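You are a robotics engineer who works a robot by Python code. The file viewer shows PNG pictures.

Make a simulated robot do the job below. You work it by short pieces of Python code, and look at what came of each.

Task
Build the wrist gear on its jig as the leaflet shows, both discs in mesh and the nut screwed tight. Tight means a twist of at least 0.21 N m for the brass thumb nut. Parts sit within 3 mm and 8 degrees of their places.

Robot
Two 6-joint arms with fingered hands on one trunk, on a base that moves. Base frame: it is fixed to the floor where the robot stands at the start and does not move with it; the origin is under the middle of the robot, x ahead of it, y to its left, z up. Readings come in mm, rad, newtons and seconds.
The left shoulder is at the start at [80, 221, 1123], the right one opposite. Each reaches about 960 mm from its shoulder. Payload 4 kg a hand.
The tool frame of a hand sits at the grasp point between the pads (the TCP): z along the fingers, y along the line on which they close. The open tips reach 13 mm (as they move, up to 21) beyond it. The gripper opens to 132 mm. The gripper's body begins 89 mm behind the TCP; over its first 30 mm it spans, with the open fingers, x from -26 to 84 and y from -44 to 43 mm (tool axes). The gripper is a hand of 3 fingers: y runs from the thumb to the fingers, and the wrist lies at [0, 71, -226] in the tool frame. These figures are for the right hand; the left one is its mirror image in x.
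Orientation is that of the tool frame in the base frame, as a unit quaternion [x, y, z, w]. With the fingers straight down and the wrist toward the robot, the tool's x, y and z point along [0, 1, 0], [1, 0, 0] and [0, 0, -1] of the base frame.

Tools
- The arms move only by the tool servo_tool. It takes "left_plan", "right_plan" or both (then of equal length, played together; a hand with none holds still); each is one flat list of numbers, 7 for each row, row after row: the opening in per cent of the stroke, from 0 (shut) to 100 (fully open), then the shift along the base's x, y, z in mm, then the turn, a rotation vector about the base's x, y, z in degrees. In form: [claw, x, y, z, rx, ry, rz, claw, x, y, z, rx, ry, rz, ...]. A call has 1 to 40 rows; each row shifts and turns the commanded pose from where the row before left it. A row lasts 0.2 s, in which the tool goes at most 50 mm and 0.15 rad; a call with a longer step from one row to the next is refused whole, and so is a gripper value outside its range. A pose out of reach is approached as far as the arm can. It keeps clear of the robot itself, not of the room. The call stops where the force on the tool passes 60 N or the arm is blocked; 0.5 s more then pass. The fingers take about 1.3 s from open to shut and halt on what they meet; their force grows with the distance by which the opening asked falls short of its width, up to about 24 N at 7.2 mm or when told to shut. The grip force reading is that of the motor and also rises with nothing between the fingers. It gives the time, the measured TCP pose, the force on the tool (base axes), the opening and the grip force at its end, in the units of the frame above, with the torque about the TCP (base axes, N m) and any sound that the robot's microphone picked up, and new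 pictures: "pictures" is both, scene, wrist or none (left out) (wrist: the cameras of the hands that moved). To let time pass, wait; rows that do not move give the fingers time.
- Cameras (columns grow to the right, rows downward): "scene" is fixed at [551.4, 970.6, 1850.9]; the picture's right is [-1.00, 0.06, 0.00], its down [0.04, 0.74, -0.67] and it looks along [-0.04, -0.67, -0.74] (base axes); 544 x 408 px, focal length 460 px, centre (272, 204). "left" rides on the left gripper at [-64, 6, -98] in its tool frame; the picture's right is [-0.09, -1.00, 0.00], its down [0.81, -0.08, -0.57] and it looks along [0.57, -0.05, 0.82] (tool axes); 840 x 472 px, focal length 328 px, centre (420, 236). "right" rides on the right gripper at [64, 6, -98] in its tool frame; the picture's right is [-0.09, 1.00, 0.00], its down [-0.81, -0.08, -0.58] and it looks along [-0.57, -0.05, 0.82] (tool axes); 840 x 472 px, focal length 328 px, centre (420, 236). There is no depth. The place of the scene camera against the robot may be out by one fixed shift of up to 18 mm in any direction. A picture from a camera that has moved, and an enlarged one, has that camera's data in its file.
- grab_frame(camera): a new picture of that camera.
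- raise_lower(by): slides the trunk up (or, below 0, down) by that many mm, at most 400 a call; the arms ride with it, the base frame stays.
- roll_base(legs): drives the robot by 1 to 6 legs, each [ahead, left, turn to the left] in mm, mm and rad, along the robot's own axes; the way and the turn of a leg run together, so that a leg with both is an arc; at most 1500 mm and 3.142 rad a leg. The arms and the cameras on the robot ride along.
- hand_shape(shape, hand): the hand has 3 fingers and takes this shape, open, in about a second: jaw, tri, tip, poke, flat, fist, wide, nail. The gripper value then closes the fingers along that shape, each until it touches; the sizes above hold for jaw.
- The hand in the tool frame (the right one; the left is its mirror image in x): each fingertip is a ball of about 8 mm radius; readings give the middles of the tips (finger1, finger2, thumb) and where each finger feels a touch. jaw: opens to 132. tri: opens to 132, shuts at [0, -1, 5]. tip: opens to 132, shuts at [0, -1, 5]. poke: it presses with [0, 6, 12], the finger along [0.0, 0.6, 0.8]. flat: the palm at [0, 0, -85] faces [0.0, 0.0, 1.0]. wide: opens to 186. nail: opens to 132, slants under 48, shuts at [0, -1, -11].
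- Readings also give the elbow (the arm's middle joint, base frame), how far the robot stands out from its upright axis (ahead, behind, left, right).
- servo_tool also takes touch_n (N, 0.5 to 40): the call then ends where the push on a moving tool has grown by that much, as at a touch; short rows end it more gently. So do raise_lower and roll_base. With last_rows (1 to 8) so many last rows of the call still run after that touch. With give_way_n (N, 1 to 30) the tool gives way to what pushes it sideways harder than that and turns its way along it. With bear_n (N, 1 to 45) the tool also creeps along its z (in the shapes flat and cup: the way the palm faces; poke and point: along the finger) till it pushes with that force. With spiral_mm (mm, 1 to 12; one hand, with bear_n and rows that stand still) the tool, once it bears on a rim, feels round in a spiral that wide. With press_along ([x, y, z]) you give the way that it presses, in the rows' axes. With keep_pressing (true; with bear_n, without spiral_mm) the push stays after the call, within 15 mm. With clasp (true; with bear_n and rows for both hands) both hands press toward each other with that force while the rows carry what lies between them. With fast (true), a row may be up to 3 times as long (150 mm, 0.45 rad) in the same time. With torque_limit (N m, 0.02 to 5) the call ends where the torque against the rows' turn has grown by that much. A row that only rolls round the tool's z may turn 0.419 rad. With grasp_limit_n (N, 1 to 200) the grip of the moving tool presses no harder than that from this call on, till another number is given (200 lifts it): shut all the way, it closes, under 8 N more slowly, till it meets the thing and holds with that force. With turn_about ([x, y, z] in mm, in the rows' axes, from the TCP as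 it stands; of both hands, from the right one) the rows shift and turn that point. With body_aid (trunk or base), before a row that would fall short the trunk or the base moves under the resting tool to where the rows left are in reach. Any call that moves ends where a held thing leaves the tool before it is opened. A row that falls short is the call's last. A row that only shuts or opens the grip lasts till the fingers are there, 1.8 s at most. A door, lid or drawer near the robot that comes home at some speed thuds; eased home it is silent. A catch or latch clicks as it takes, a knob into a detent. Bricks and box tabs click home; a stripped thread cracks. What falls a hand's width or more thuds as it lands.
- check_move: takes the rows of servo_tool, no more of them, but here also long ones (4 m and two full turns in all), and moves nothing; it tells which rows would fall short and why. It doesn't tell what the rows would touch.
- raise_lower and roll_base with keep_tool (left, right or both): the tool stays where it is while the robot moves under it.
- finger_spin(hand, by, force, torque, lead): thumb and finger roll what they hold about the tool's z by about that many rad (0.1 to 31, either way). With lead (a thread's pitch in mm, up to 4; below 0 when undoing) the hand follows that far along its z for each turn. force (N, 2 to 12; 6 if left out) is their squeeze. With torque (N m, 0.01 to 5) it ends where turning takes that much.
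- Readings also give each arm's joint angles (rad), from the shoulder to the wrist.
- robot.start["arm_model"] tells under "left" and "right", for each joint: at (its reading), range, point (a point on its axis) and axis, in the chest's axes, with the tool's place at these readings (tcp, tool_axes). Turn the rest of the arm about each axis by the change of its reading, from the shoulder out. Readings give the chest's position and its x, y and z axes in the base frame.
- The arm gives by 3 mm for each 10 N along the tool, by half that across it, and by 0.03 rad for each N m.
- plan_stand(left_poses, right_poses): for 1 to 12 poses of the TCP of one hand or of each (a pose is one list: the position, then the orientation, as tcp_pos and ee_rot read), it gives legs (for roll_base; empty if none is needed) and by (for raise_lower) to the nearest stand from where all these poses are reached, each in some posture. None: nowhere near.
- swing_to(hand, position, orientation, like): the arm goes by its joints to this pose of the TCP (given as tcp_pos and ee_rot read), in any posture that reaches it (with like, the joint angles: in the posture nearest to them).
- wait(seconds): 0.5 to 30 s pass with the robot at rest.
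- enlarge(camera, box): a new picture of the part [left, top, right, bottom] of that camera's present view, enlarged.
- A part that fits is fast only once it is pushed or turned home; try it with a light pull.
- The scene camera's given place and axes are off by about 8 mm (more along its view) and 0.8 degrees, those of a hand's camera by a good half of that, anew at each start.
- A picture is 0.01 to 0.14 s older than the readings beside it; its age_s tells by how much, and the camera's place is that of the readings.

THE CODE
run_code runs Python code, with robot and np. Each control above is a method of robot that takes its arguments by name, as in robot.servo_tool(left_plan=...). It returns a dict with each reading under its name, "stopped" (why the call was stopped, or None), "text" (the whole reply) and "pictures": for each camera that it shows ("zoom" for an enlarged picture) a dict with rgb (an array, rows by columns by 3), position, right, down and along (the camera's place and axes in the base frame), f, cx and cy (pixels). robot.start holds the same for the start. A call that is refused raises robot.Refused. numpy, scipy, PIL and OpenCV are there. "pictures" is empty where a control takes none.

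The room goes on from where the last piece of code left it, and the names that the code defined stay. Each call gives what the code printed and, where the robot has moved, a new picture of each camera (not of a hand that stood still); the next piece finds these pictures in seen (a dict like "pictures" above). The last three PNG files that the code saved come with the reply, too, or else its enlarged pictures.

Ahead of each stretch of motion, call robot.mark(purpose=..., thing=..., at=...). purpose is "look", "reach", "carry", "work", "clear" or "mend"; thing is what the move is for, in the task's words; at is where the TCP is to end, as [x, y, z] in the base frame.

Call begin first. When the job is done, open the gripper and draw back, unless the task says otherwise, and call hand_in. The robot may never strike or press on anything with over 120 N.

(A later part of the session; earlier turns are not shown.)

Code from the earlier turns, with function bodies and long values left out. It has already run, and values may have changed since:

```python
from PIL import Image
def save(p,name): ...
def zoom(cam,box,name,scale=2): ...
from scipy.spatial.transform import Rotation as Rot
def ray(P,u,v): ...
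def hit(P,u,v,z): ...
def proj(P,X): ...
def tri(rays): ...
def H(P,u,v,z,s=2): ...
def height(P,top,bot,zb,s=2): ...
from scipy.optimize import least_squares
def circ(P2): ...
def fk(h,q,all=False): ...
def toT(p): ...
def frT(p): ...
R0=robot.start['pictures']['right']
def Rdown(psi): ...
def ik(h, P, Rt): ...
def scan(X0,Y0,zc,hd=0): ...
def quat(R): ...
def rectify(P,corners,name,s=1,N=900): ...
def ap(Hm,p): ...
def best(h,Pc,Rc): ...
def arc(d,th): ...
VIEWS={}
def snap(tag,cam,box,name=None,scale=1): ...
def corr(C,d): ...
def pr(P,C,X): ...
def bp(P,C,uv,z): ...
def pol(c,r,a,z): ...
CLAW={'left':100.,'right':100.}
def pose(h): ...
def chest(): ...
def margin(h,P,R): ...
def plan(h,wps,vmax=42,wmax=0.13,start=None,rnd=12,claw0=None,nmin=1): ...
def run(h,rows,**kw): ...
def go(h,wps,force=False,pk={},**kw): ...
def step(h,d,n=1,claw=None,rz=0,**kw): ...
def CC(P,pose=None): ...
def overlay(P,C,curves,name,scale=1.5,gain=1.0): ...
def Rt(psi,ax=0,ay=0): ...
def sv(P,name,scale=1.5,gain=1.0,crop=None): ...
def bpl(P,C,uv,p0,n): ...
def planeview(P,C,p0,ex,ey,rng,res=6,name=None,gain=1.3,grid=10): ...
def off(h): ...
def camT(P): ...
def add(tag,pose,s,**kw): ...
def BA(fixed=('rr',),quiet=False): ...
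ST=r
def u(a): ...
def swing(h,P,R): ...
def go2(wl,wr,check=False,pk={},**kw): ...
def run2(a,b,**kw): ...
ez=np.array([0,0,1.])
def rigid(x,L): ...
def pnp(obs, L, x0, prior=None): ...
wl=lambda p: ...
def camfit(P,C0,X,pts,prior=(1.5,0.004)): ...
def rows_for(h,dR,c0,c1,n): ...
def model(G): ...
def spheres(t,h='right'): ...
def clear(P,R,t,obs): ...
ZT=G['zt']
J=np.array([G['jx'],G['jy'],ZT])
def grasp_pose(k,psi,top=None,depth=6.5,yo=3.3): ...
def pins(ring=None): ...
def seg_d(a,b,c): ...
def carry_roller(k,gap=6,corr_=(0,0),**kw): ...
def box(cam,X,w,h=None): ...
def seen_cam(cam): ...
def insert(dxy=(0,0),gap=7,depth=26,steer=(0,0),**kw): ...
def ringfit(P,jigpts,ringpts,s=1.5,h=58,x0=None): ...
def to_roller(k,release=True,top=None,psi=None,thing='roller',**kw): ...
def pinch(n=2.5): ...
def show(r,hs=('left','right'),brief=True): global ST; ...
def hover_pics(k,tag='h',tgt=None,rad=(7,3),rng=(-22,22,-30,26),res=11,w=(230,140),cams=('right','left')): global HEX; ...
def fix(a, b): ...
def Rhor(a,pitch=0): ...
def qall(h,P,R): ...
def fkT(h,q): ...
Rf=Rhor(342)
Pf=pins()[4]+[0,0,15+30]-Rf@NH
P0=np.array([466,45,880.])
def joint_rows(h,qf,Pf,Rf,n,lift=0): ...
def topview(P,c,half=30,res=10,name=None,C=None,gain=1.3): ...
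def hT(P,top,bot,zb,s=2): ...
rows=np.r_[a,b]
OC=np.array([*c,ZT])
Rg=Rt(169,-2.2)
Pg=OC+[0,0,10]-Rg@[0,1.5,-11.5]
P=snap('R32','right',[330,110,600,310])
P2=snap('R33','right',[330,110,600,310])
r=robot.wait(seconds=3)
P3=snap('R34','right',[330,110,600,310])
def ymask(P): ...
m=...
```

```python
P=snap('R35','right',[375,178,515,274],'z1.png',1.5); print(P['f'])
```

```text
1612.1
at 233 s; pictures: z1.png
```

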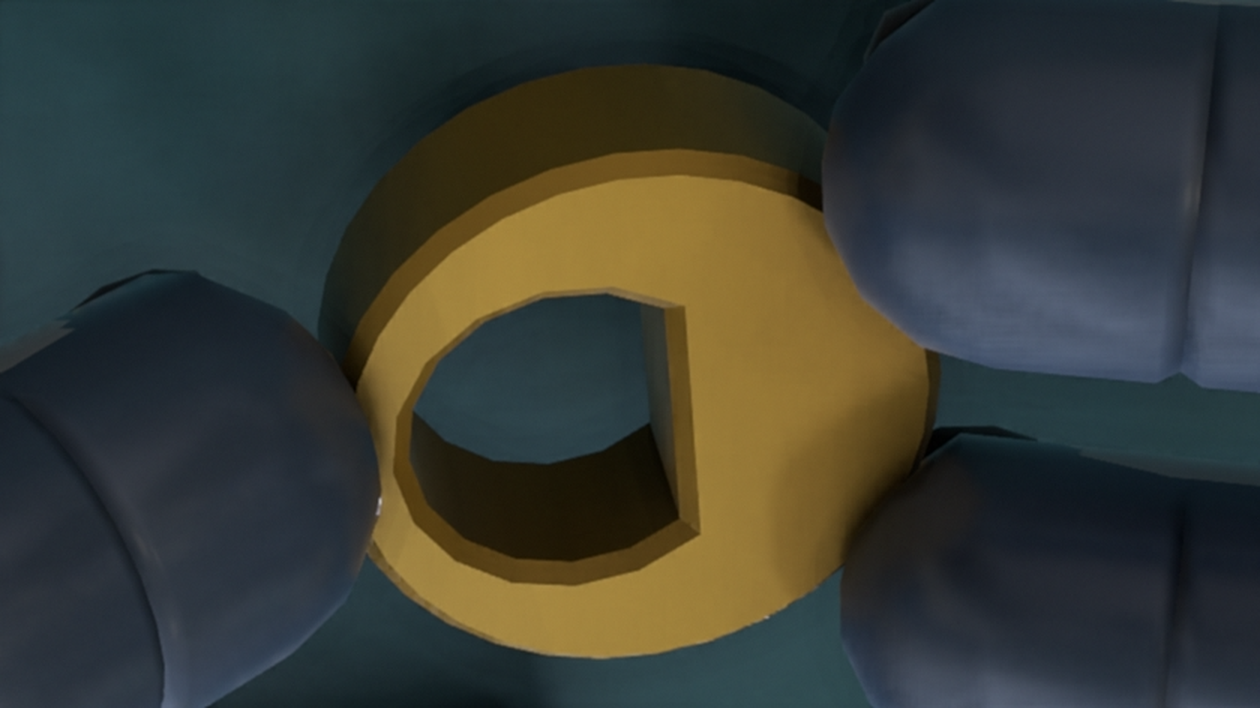

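```python
import inspect
sv(VIEWS['R35'],'r35.png',1.5,1.2)
print(pose('right'),CLAW)
```

```text
(array([ 660.6 , -463.09,  811.9 ]), array([[-0.2 , -0.98, -0.04],
       [-0.98,  0.2 ,  0.01],
       [-0.  ,  0.04, -1.  ]])) {'left': np.float64(100.0), 'right': 0.0}
at 233 s; pictures: r35.png
```

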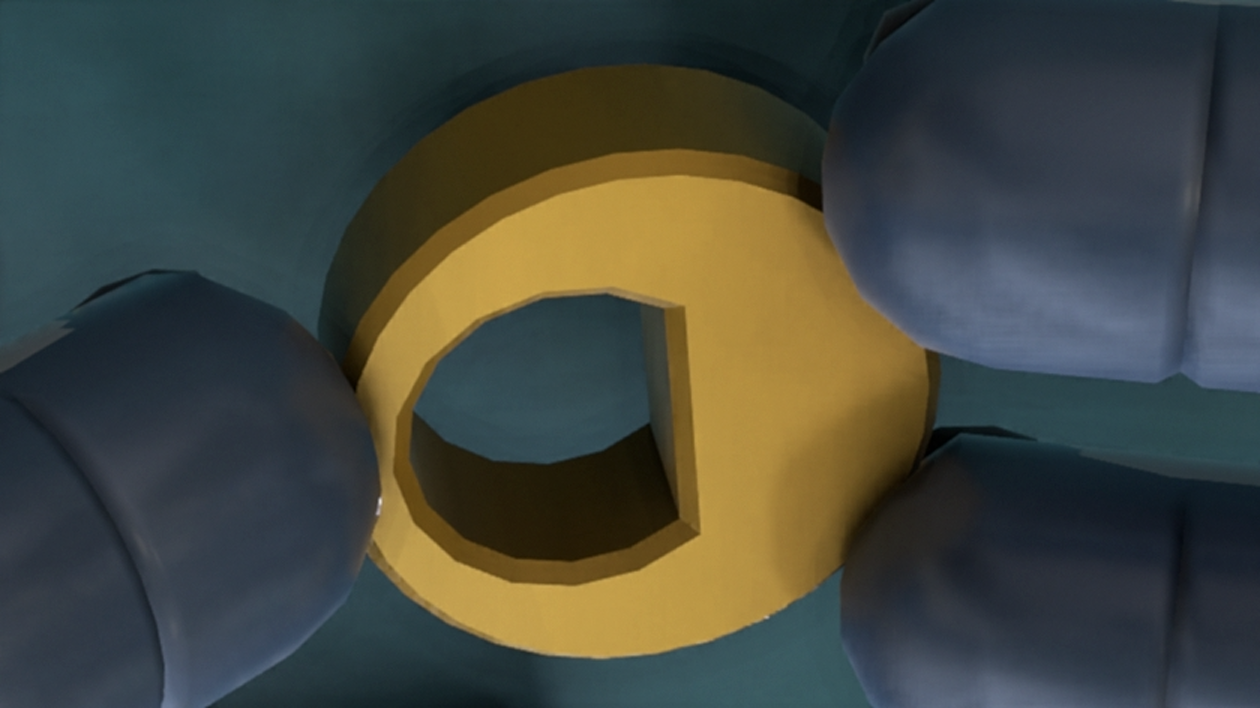

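```python
P=VIEWS['R35']; C=CC(P)
E={'top':[(680,175),(590,187),(500,219),(425,274),(372,355),(800,198),(928,385),(924,440),(600,656),(500,640),(420,600),(700,642),(780,608)],
'wall':[(678,149),(570,162),(470,207),(400,265),(355,338),(790,171)],
'bot':[(640,64),(540,79),(440,128),(370,197),(325,285),(780,96)],
'htop':[(608,288),(540,292),(478,320),(398,415),(394,473),(455,561),(572,586),(637,570)],
'hbot':[(415,412),(492,460),(550,463),(649,424)]}
corn=np.array([(686,307),(700,534)])/1.5
a=np.arange(0,360,1.0)
def cam_curves(H=9,ecc=3,fl=5.2,rh=7.2):
    xc=np.sqrt((rh+0.8)**2-fl**2)
    return {'top':pol((0,ecc),13.2,a,0),'wall':pol((0,ecc),14,a,-0.8),'bot':pol((0,ecc),14,a,-(H-0.8)),'htop':pol((0,0),rh+0.8,a,0),'hbot':pol((0,0),rh,a,-(H-0.8))},np.array([[xc,fl,0],[-xc,fl,0]])
from scipy.spatial import cKDTree
def dist_curve(pp,pts):
    out=[]
    for p in pts:
        i=np.argmin(np.linalg.norm(pp-p,axis=1)); t=pp[(i+1)%len(pp)]-pp[i-1]; t/=np.linalg.norm(t); d=p-pp[i]; out.append(d[0]*t[1]-d[1]*t[0])
    return np.array(out)
def fit_cam(P,C,E,corn,p0,psi0,H=9,freeH=False):
    def f(x,ret=False):
        cv,cn=cam_curves(x[6] if freeH else H); R=Rot.from_rotvec(x[3:6]).as_matrix()@Rot.from_euler('z',psi0-90,degrees=True).as_matrix(); W=lambda X:X@R.T+x[:3]
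        if ret: return R,{k:W(v) for k,v in cv.items()},W(cn)
        r=[dist_curve(pr(P,C,W(cv[k])),np.array(v)/1.5) for k,v in E.items()]
        if corn is not None:
            pc=pr(P,C,W(cn)); 
            if np.linalg.norm(pc[0]-corn[0])>np.linalg.norm(pc[1]-corn[0]): pc=pc[::-1]
            r.append((pc-corn).ravel()*0.7)
        return np.concatenate(r)
    s=least_squares(f,np.r_[p0,0,0,0,H],loss='soft_l1',x_scale=[1,1,1,.03,.03,.03,1]); R,cv,cn=f(s.x,True)
    print('res rms',np.sqrt(np.mean(s.fun**2)).round(2),'p',s.x[:3],'H',s.x[6],'axis',R[:,2],'flat dir',np.degrees(np.arctan2(R[1,1],R[0,1]))%360)
    return s.x[:3],R,cv,cn
Pt,Rtool=pose('right')
for fh in (False,True):
    p,R,cv,cn=fit_cam(P,C,E,corn,Pt+[3,0,8],169,freeH=fh)
    print('in tool: p',Rtool.T@(p-Pt),'axis',Rtool.T@R[:,2],'flat',Rtool.T@R[:,1], 'tilt deg',np.degrees(np.arccos(R[2,2])))
overlay(P,C,[v[::6] for v in cv.values()]+[cn],'o.png',gain=1.2)
```

```text
res rms 1.77 p [ 662.2  -463.04  821.03] H 9.0 axis [-0.07  0.03  1.  ] flat dir 169.69016538159738
in tool: p [-0.39 -1.17 -9.19] axis [-0.02  0.12 -0.99] flat [0.02 0.99 0.12] tilt deg 4.589901132908317
res rms 1.77 p [ 662.2  -463.09  821.09] H 8.958645623735203 axis [-0.07  0.04  1.  ] flat dir 169.60777896308218
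in tool: p [-0.34 -1.17 -9.25] axis [-0.02  0.12 -0.99] flat [0.02 0.99 0.12] tilt deg 4.614480455274845
at 233 s; pictures: o.png
```

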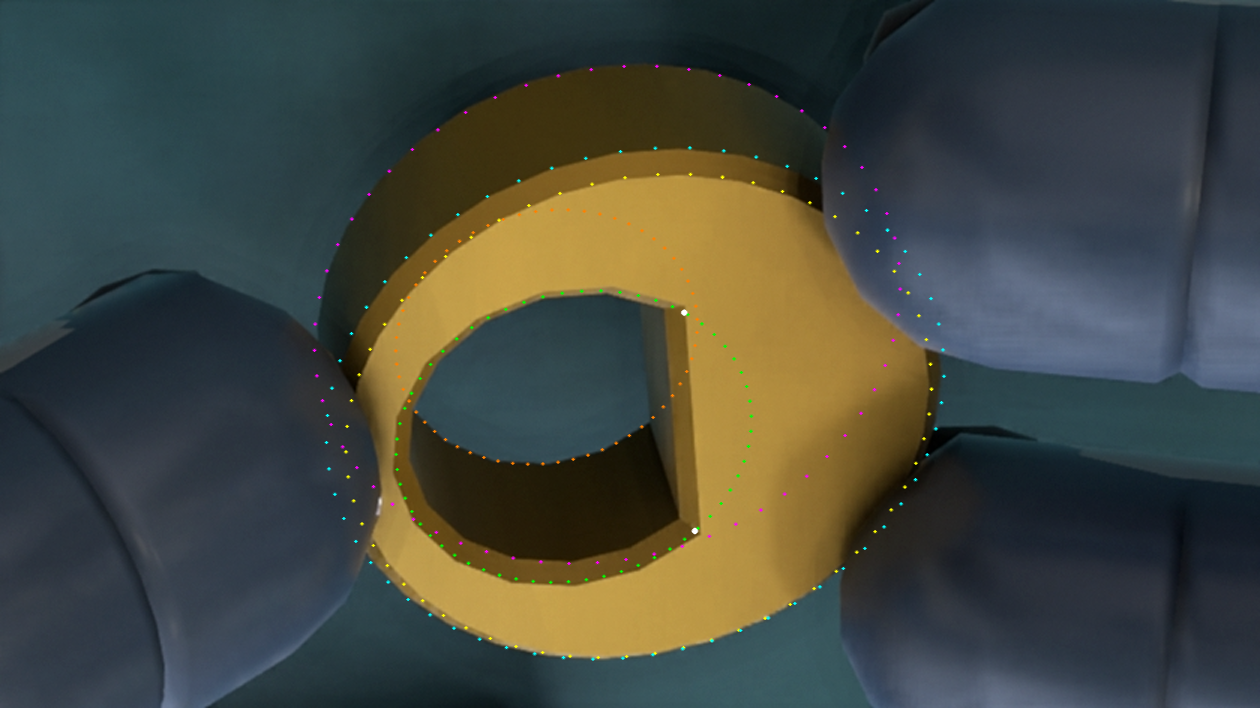

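```python
def fit_cam2(P,C,E,corn,p0,psi0,H=9,dims=(3,5.2,7.2,0.8),free=(0,0,0,0,0)):
    d0=np.array([H,*dims],float); fr=np.array(free,bool)
    def curves(d):
        H,ecc,fl,rh,ch=d; xc=np.sqrt((rh+ch)**2-fl**2)
        return {'top':pol((0,ecc),14-ch,a,0),'wall':pol((0,ecc),14,a,-ch),'bot':pol((0,ecc),14,a,-(H-ch)),'htop':pol((0,0),rh+ch,a,0),'hbot':pol((0,0),rh,a,-(H-ch))},np.array([[xc,fl,0],[-xc,fl,0]])
    def f(x,ret=False):
        d=d0.copy(); d[fr]=x[6:]
        cv,cn=curves(d); R=Rot.from_rotvec(x[3:6]).as_matrix()@Rot.from_euler('z',psi0-90,degrees=True).as_matrix(); W=lambda X:X@R.T+x[:3]
        if ret: return R,{k:W(v) for k,v in cv.items()},W(cn),d
        r=[dist_curve(pr(P,C,W(cv[k])),np.array(v)/1.5) for k,v in E.items()]
        if corn is not None:
            pc=pr(P,C,W(cn))
            if np.linalg.norm(pc[0]-corn[0])>np.linalg.norm(pc[1]-corn[0]): pc=pc[::-1]
            r.append((pc-corn).ravel()*0.7)
        return np.concatenate(r)
    s=least_squares(f,np.r_[p0,0,0,0,d0[fr]],loss='soft_l1',x_scale=[1,1,1,.03,.03,.03]+[.3]*fr.sum()); R,cv,cn,d=f(s.x,True)
    print('rms',np.sqrt(np.mean(s.fun**2)).round(2),'p',s.x[:3],'dims',d,'axis',R[:,2].round(3),'flat dir',np.degrees(np.arctan2(R[1,1],R[0,1]))%360)
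    return s.x[:3],R,cv,cn
p,R,cv,cn=fit_cam2(P,C,E,corn,Pt+[3,0,8],169,free=(1,1,1,1,1))
print('in tool: p',Rtool.T@(p-Pt),'axis',(Rtool.T@R[:,2]).round(3),'flat',(Rtool.T@R[:,1]).round(3), 'tilt deg',np.degrees(np.arccos(R[2,2])))
overlay(P,C,[v[::6] for v in cv.values()]+[cn],'o.png',gain=1.2)
GP=Rtool.T@(p-Pt); GR=Rtool.T@R
print(ST['right_fingertips'],ST['right_touch'])
```

```text
code100:4: RuntimeWarning: invalid value encountered in sqrt
  H,ecc,fl,rh,ch=d; xc=np.sqrt((rh+ch)**2-fl**2)
rms 0.89 p [ 662.23 -462.56  820.35] dims [9.37 3.02 5.34 7.47 0.8 ] axis [-0.07  0.03  1.  ] flat dir 170.36468055626648
in tool: p [-0.87 -1.13 -8.51] axis [-0.02  0.12 -0.99] flat [0.03 0.99 0.12] tilt deg 4.25387708495339
[[12.2, 16.6, -11.0], [-11.8, 17.8, -10.3], [0.0, -19.3, -13.0]] [[7.0, 11.9, -5.2], [-7.3, 12.6, -4.0], [-1.4, -11.8, -11.2]]
at 233 s; pictures: o.png
```

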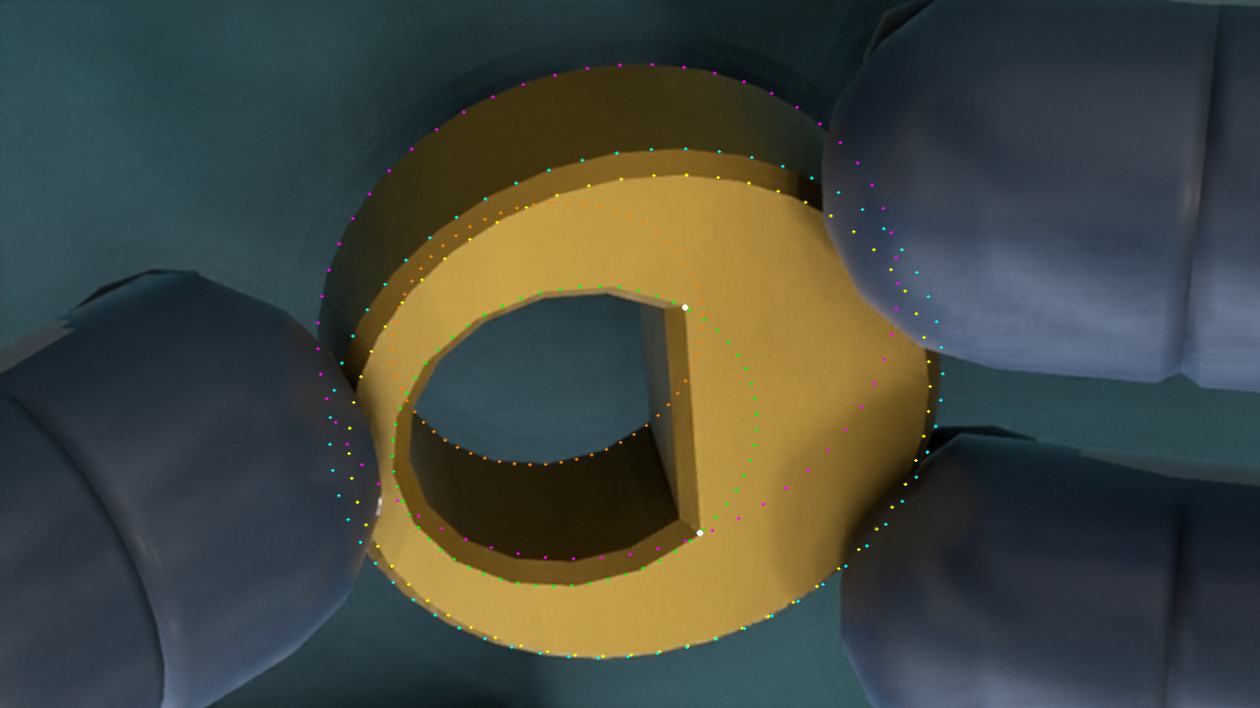

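```python
robot.mark(purpose='carry',thing='orange cam',at=[float(v) for v in frT([J[0],J[1],ZT+95])])
r=robot.raise_lower(by=120,keep_tool='left'); show(r)
# tool pose that makes the cam level with its flat toward 270+ja
def tool_for(pw,flat,GP,GR):
    Rw=Rot.from_euler('z',flat-90,degrees=True).as_matrix(); Rtl=Rw@GR.T; return np.asarray(pw,float)-Rtl@GP,Rtl
Pf,Rf=tool_for([J[0],J[1],ZT+88.6+9.4+8],270+ja,GP,GR); print(Pf,Rf.round(3),margin('right',Pf,Rf))
P0,R0=pose('right')
wps=[(P0+[-5,10,70],None,None),((540,-200,1015),Rt(198,-4),None),((475,60,975),Rt(228,-6),None),((Pf[0],Pf[1]-30,935),Rt(262,-6.7,0),None,35),(Pf,Rf,None,20)]
rows,m=plan('right',wps,vmax=38,wmax=0.11); print(len(rows),m)
print(robot.check_move(right_plan=rows.ravel().tolist())['text'])
P=snap('R36','right',box('right',P0+R0@GP,150),'r36.png',1.5)
```

```text
t 235.8 left [506.6 499.9 904.4] psi 157.7 F [0.9 0.7 0.6] open 186.2 grip 0.0
t 235.8 right [ 661.3 -464.2  930.2] psi 168.6 F [ 0.8 -0.1  0.6] open 21.3 grip 5.0 tips [[12.2, 16.6, -11.0], [-11.8, 17.8, -10.3], [0.0, -19.3, -13.0]] touch [[7.3, 12.0, -5.8], [-6.4, 13.1, -5.0], [-0.9, -12.0, -10.9]]
Traceback (most recent call last):
  File "code101", line 6, in <module>
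    Pf,Rf=tool_for([J[0],J[1],ZT+88.6+9.4+8],270+ja,GP,GR); print(Pf,Rf.round(3),margin('right',Pf,Rf))
                                                 ^^
NameError: name 'ja' is not defined
at 236 s; pictures: scene, right
```

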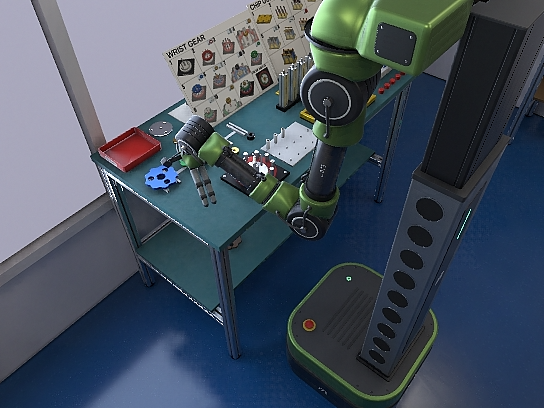

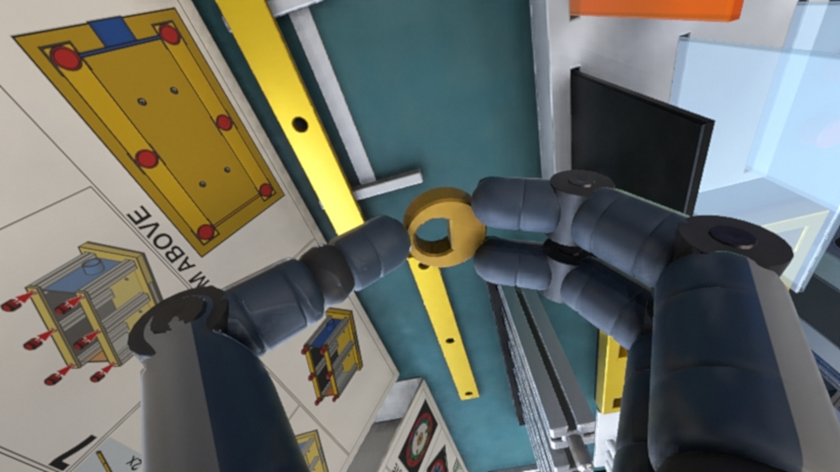

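```python
JA=-0.40
Pf,Rf=tool_for([J[0],J[1],ZT+88.6+9.4+8],270+JA,GP,GR); print(Pf,Rf.round(3),margin('right',Pf,Rf))
P0,R0=pose('right')
wps=[(P0+[-5,10,70],None,None),((540,-200,1015),Rt(198,-4),None),((475,60,975),Rt(228,-6),None),((Pf[0],Pf[1]-30,935),Rt(262,-6.7,0),None,35),(Pf,Rf,None,20)]
rows,m=plan('right',wps,vmax=38,wmax=0.11); print(len(rows),m)
print(robot.check_move(right_plan=rows.ravel().tolist())['text'])
P=snap('R36','right',[380,130,680,340],'r36.png',1.5)
```

```text
[463.47 292.61 897.04] [[ 1.   -0.04 -0.02]
 [-0.04 -0.99 -0.12]
 [-0.02  0.12 -0.99]] (array([-0.58,  0.23,  0.  ,  1.79,  0.48, -1.66,  2.32]), np.float64(0.35186224640529185))
26 0.13608578706127372
every row is in reach
right fingertips at the last pose, as now bent (base frame): [[534.0, -125.0, 911.0], [517.0, -109.0, 911.0], [552.0, -91.0, 909.0]]
at 236 s; pictures: scene, r36.png
```

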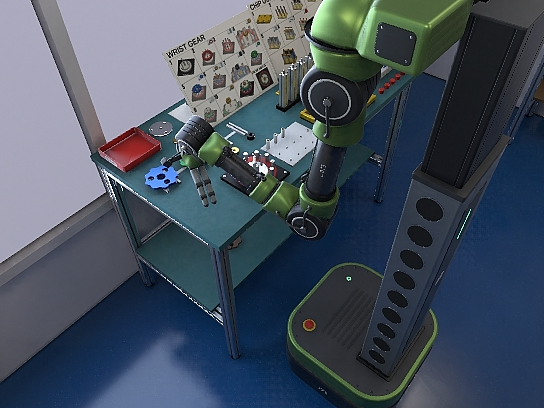

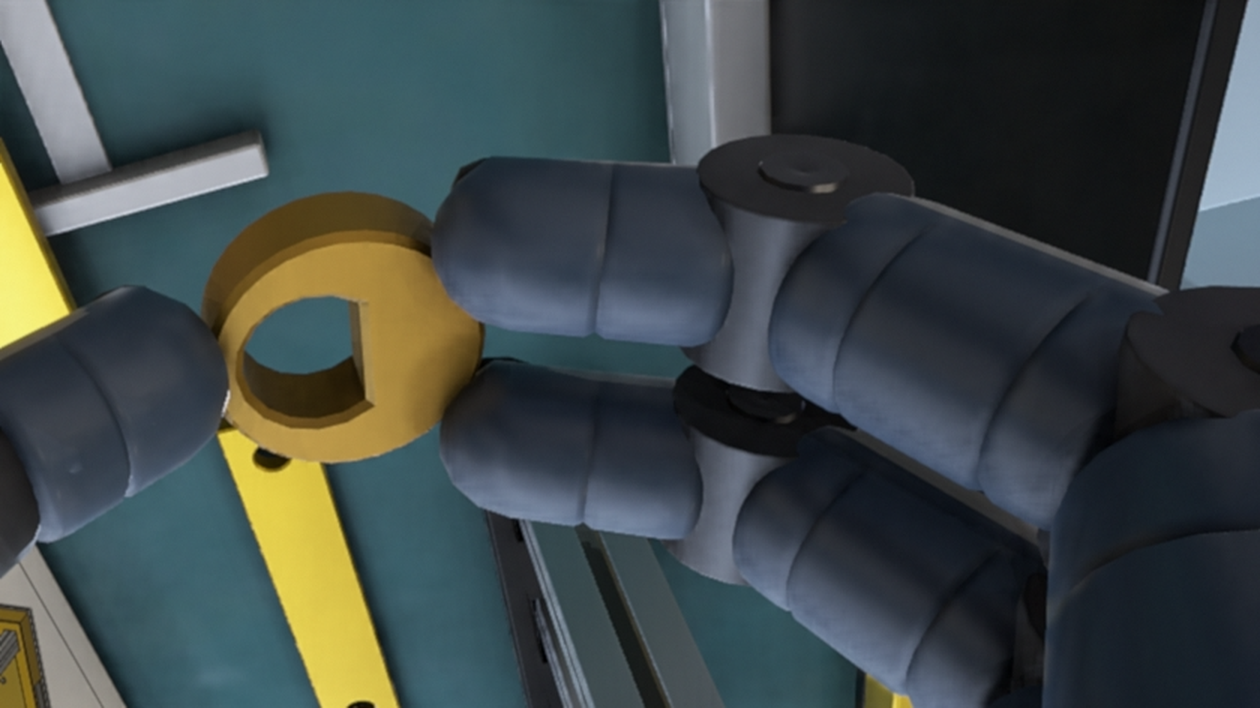

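```python
robot.mark(purpose='carry',thing='orange cam',at=[float(v) for v in frT(Pf)])
r=run('right',rows)
P=snap('R37','right',box('right',pose('right')[0]+[0,0,-5],260),'r37.png',1.5)
P=snap('L37','left',box('left',np.array([J[0],J[1],ZT+75]),150),'l37.png',1.5)
```

```text
t 242.2 right [461.6 293.1 896.8] psi 268.2 F [-0.4  0.6 -0.4] open 20.2 grip 4.5 tips [[12.2, 16.6, -11.0], [-11.8, 17.8, -10.3], [0.0, -19.3, -13.0]] touch [[6.6, 11.8, -4.3], [-6.1, 12.9, -4.2], [-0.7, -11.7, -11.0]]
at 242 s; pictures: scene, right, r37.png, l37.png
```

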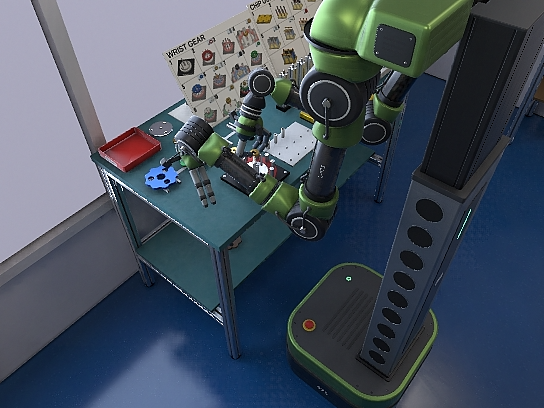

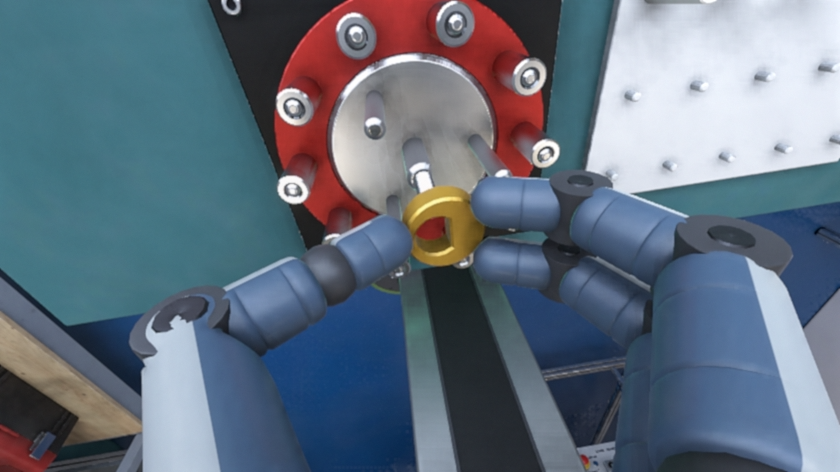

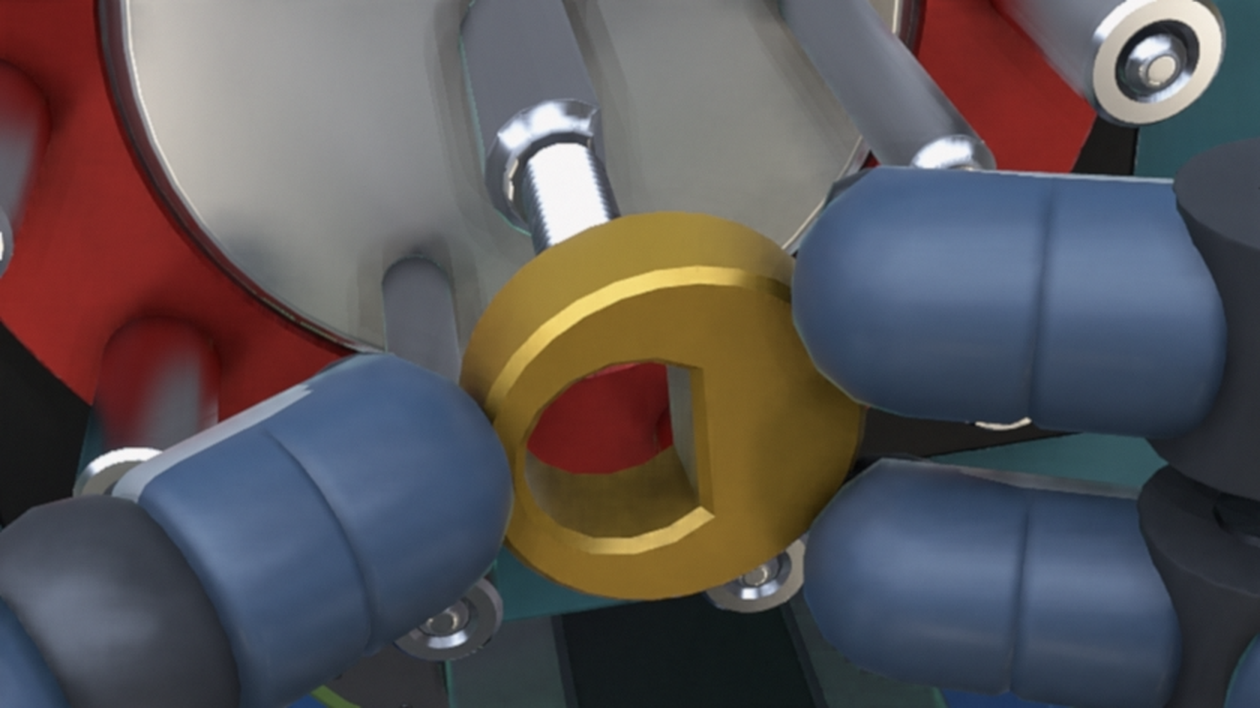

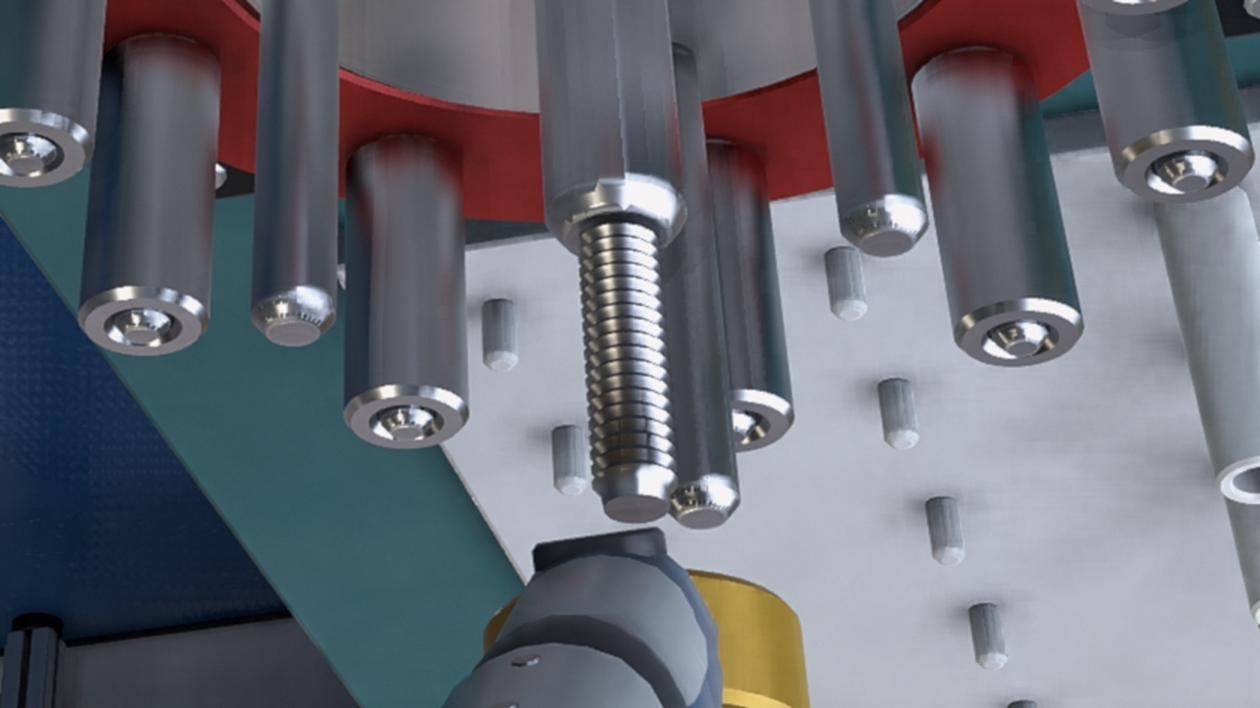

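```python
Pt,Rtool=pose('right'); pw=Pt+Rtool@GP; Rw=Rtool@GR; print(pw-[J[0],J[1],ZT],Rw[:,2].round(3),np.degrees(np.arctan2(Rw[1,1],Rw[0,1]))%360)
def cam_model(pw,Rw,H=9.37):
    cv,cn=cam_curves(H,3.02,5.34,7.47); return [v[::6]@Rw.T+pw for v in cv.values()]+[cn@Rw.T+pw]
aa=np.arange(0,360,10)
shaft=[np.r_[pol(J,7,aa,ZT+63.5),pol(J,2.8,aa,ZT+88.6),pol(J,4,aa,ZT+66)]]+[np.concatenate([pol(pol(J,32,t+JA,0)[0],2.5,aa,ZT+76.7) for t in (30,150,270)]+[pol(p_,6.2,aa,ZT+58) for p_ in pins()])]
for t,n in (('R37','o1.png'),('L37','o2.png')):
    P=VIEWS[t]; overlay(P,CC(P),shaft+cam_model(pw,Rw),n)
```

```text
[ -1.85   0.51 105.75] [-0.  0.  1.] 269.889923353089
at 242 s; pictures: o1.png, o2.png
```

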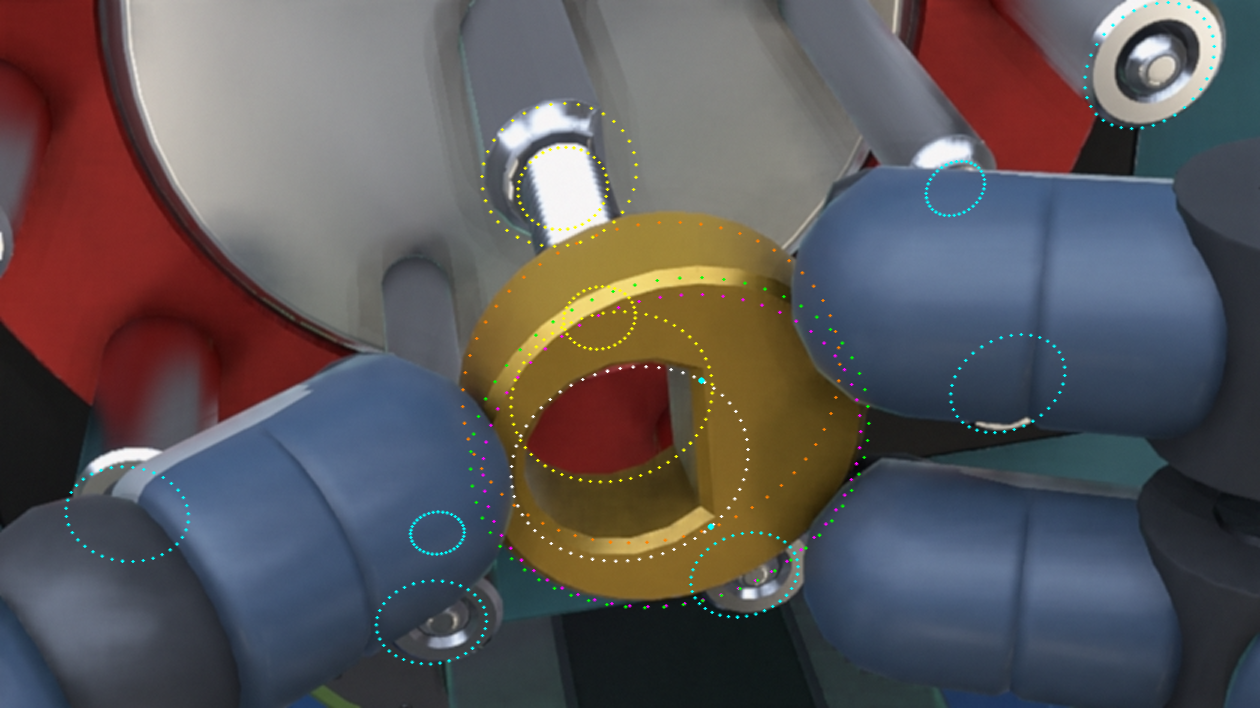

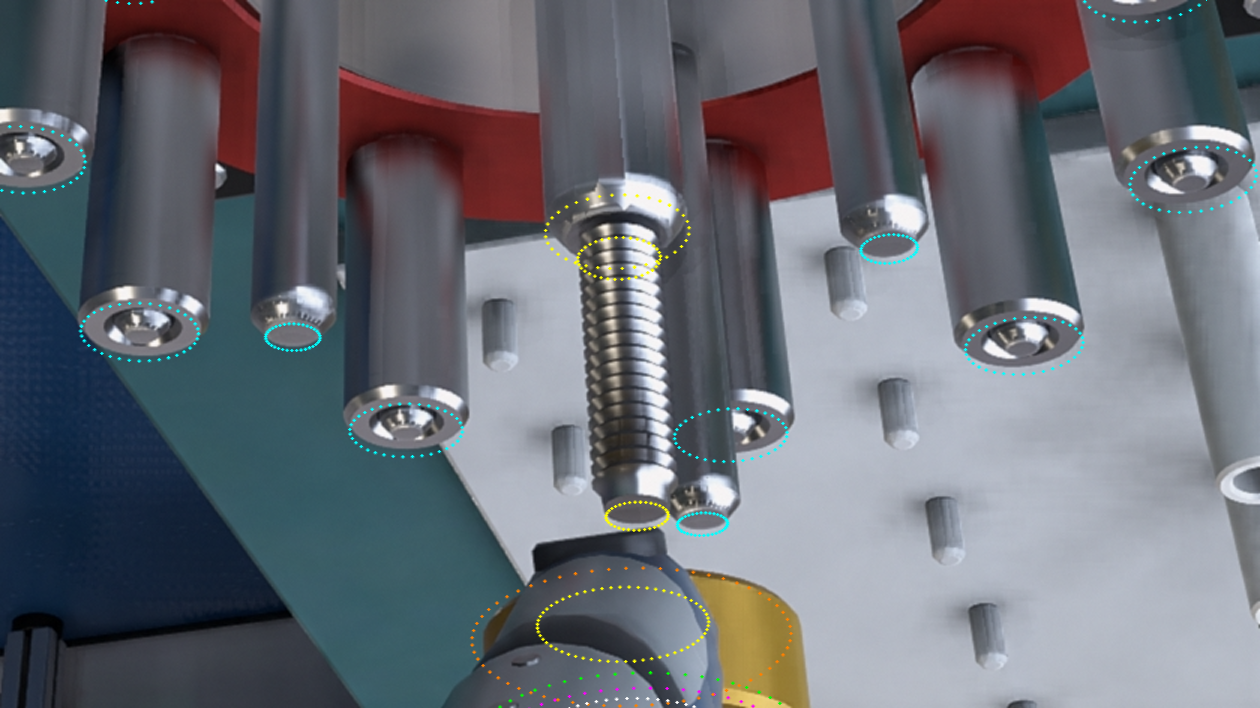

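```python
c=0
rows=[[c,*frT([0.8,-2.0,-3]),0,0,0],[c,0,0,-4,0,0,0],[c,0,0,-4,0,0,0],[c,0,0,-5,0,0,0],[c,0,0,-5,0,0,0],[c,*frT([0,0.3,-5]),0,0,0],[c,*frT([0,0.3,-3.5]),0,0,0]]
robot.mark(purpose='carry',thing='orange cam',at=[float(v) for v in frT([Pf[0],Pf[1],ZT+45])])
r=run('right',rows,touch_n=3)
Pt,Rtool=pose('right'); pw=Pt+Rtool@GP; Rw=Rtool@GR; print(pw-[J[0],J[1],ZT],Rw[:,2].round(3),np.degrees(np.arctan2(Rw[1,1],Rw[0,1]))%360)
shaft=[np.r_[pol(J,7,aa,ZT+61.5),pol(J,2.8,aa,ZT+88.6),pol(J,5,aa,ZT+63.5)]]+[np.concatenate([pol(pol(J,32,t+JA,0)[0],2.5,aa,ZT+76.7) for t in (30,150,270)]+[pol(p_,6.2,aa,ZT+58) for p_ in pins()])]
P=snap('R38','right',box('right',pose('right')[0]+[0,0,5],260)); overlay(P,CC(P),shaft+cam_model(pw,Rw),'o1.png')
P=snap('L38','left',box('left',np.array([J[0],J[1],ZT+70]),130)); overlay(P,CC(P),shaft+cam_model(pw,Rw),'o2.png')
```

```text
t 244.2 right [464.1 291.8 868.4] psi 268.2 F [-0.7  0.6 -0.2] open 20.5 grip 5.2 tips [[12.2, 16.6, -11.0], [-11.8, 17.8, -10.3], [0.0, -19.3, -13.0]] touch [[7.1, 12.0, -4.1], [-6.9, 12.7, -4.0], [-1.0, -11.3, -10.9]]
[ 0.59 -0.76 77.35] [-0.  0.  1.] 269.889923353089
at 244 s; pictures: scene, right, o1.png, o2.png
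```

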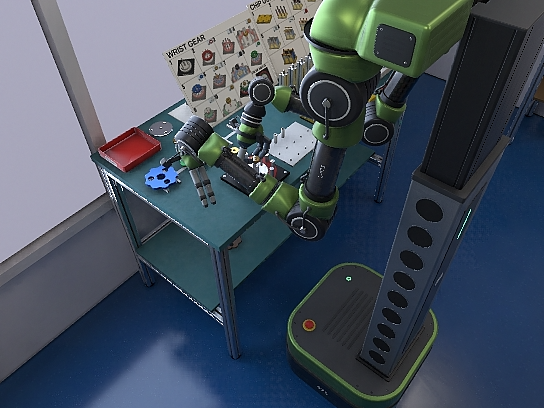

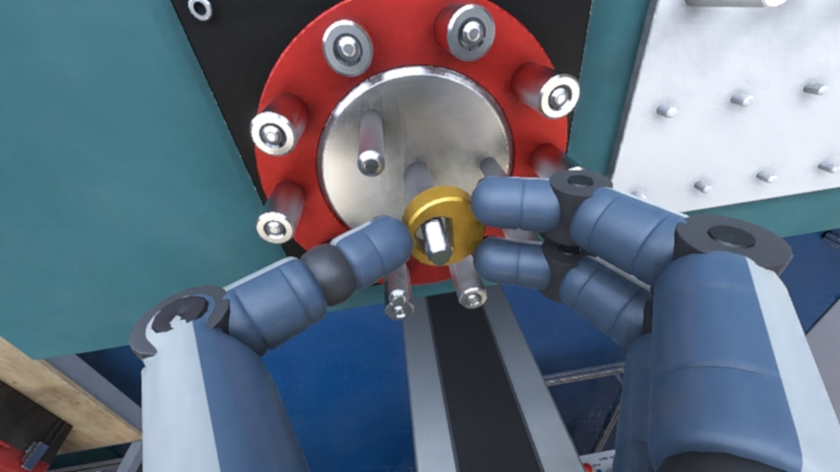

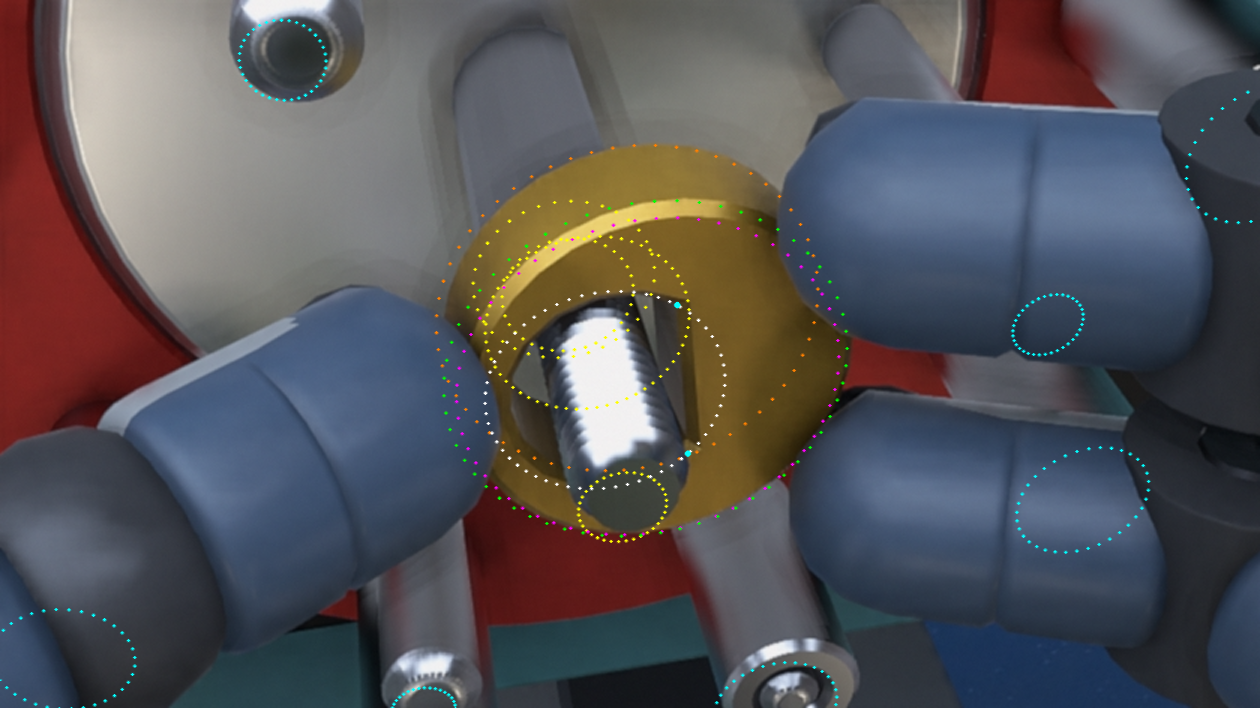

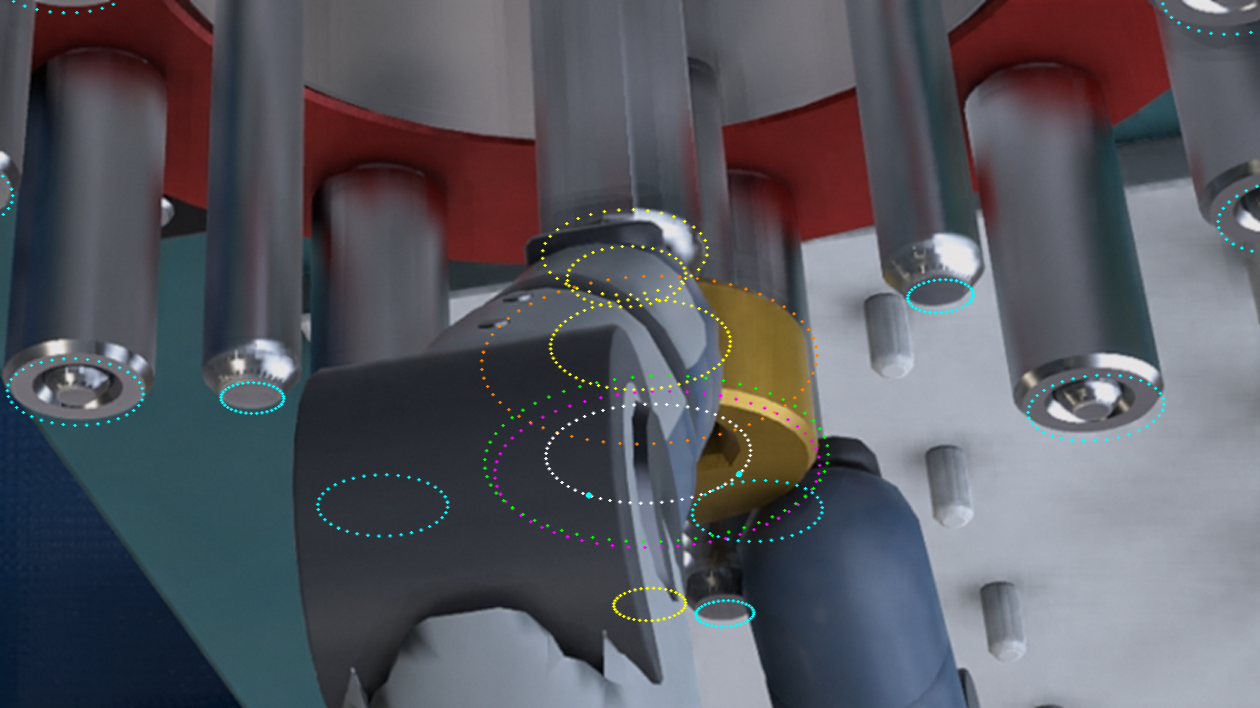

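```python
rows=[[0,*frT([-0.3,0.3,-2.5]),0,0,0]]+[[0,0,0,-z,0,0,0] for z in (2,1.5,1.5,2,2.5,3)]
r=run('right',rows,touch_n=3)
Pt,Rtool=pose('right'); pw=Pt+Rtool@GP; Rw=Rtool@GR; print(pw-[J[0],J[1],ZT])
P=snap('R39','right',box('right',pose('right')[0]+[0,0,5],260)); overlay(P,CC(P),shaft+cam_model(pw,Rw),'o1.png')
P=snap('L39','left',box('left',np.array([J[0],J[1],ZT+65]),130)); overlay(P,CC(P),shaft+cam_model(pw,Rw),'o2.png')
```

```text
t 246.0 right [464.1 291.7 853.3] psi 268.1 F [-0.6 -0.7 -0.9] open 19.4 grip 4.0 tips [[12.2, 16.6, -11.0], [-11.8, 17.8, -10.3], [0.5, -19.6, -11.2]] touch [[7.0, 13.2, -5.4], [-5.5, 17.5, -6.1], [-1.3, -13.2, -9.3]]
[ 0.66 -0.83 62.25]
at 246 s; pictures: scene, right, o1.png, o2.png
```

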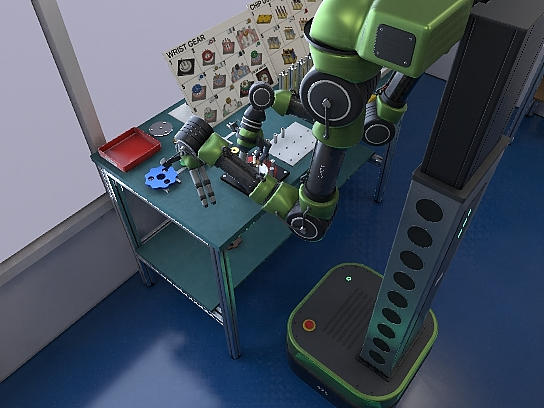

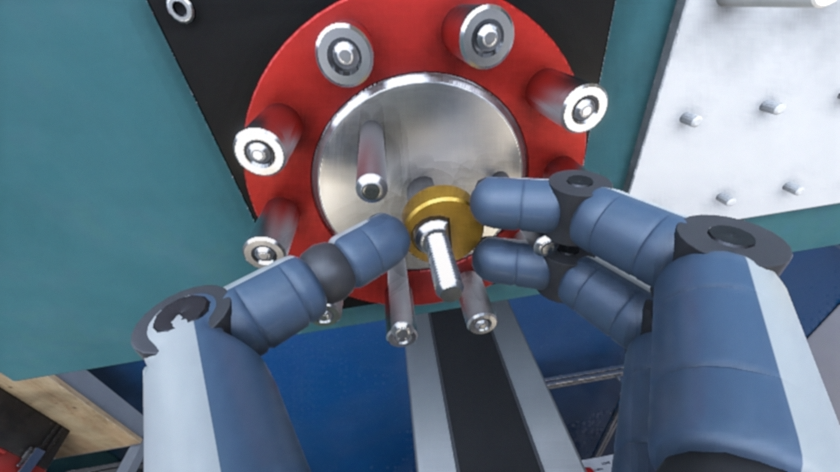

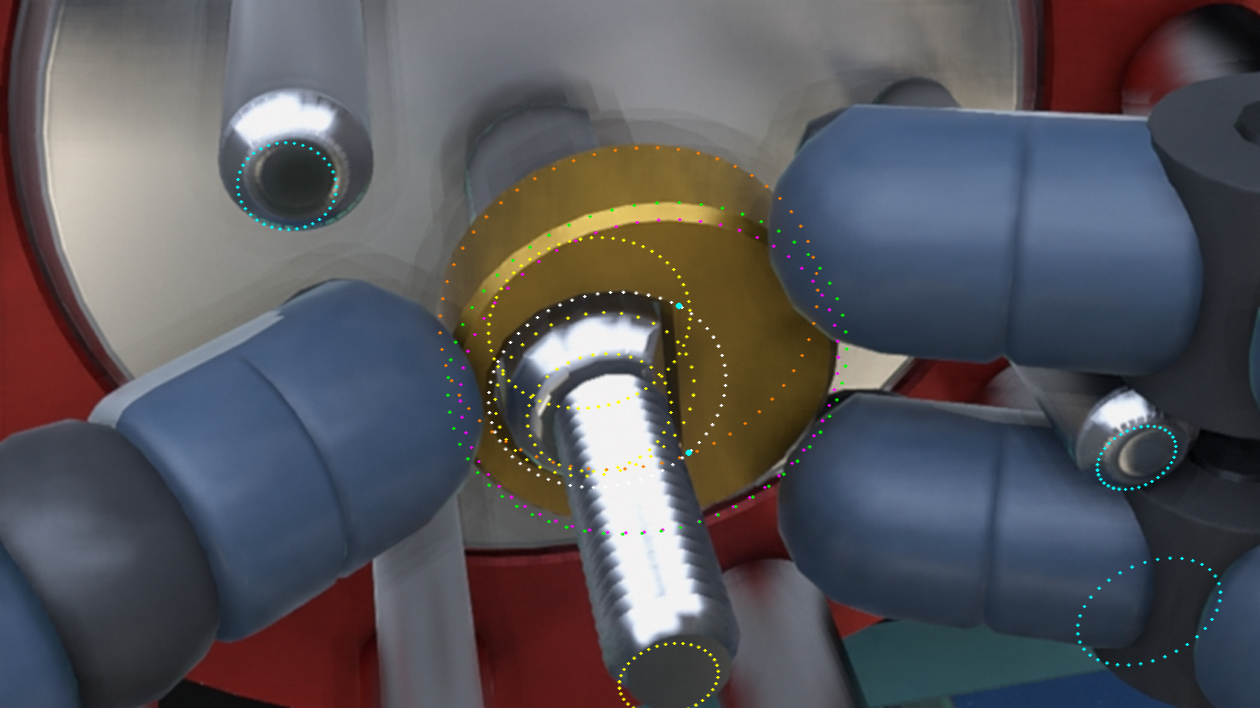

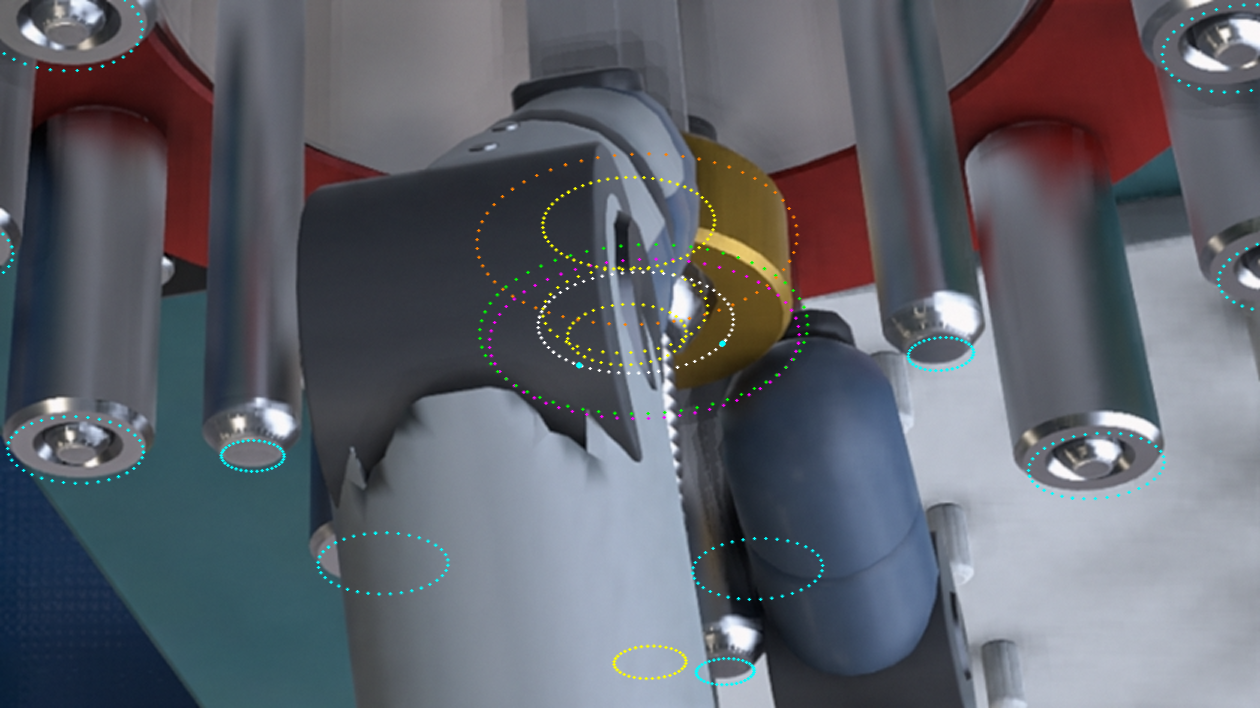

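```python
rows=[[0,*frT([-0.4,0.2,-4]),0,0,0]]+[[0,0,0,-z,0,0,0] for z in (4,4,3,3,2)]
r=run('right',rows,touch_n=3)
Pt,Rtool=pose('right'); pw=Pt+Rtool@GP; Rw=Rtool@GR; print(pw-[J[0],J[1],ZT])
P=snap('R40','right',box('right',pose('right')[0]+[0,0,5],260)); overlay(P,CC(P),shaft+cam_model(pw,Rw),'o1.png')
P=snap('L40','left',box('left',np.array([J[0],J[1],ZT+50]),130)); overlay(P,CC(P),shaft+cam_model(pw,Rw),'o2.png')
```

```text
t 247.4 right [463.  291.1 835.5] psi 268.1 F [ 0.1 -0.3  2.4] open 20.2 grip 4.3 tips [[12.2, 16.6, -11.0], [-11.8, 17.8, -10.3], [-0.3, -19.1, -12.8]] touch [[6.9, 12.8, -4.5], [-5.6, 15.5, -6.1], [-2.3, -13.9, -10.2]]
[-0.49 -1.51 44.45]
at 247 s; pictures: scene, right, o1.png, o2.png
```

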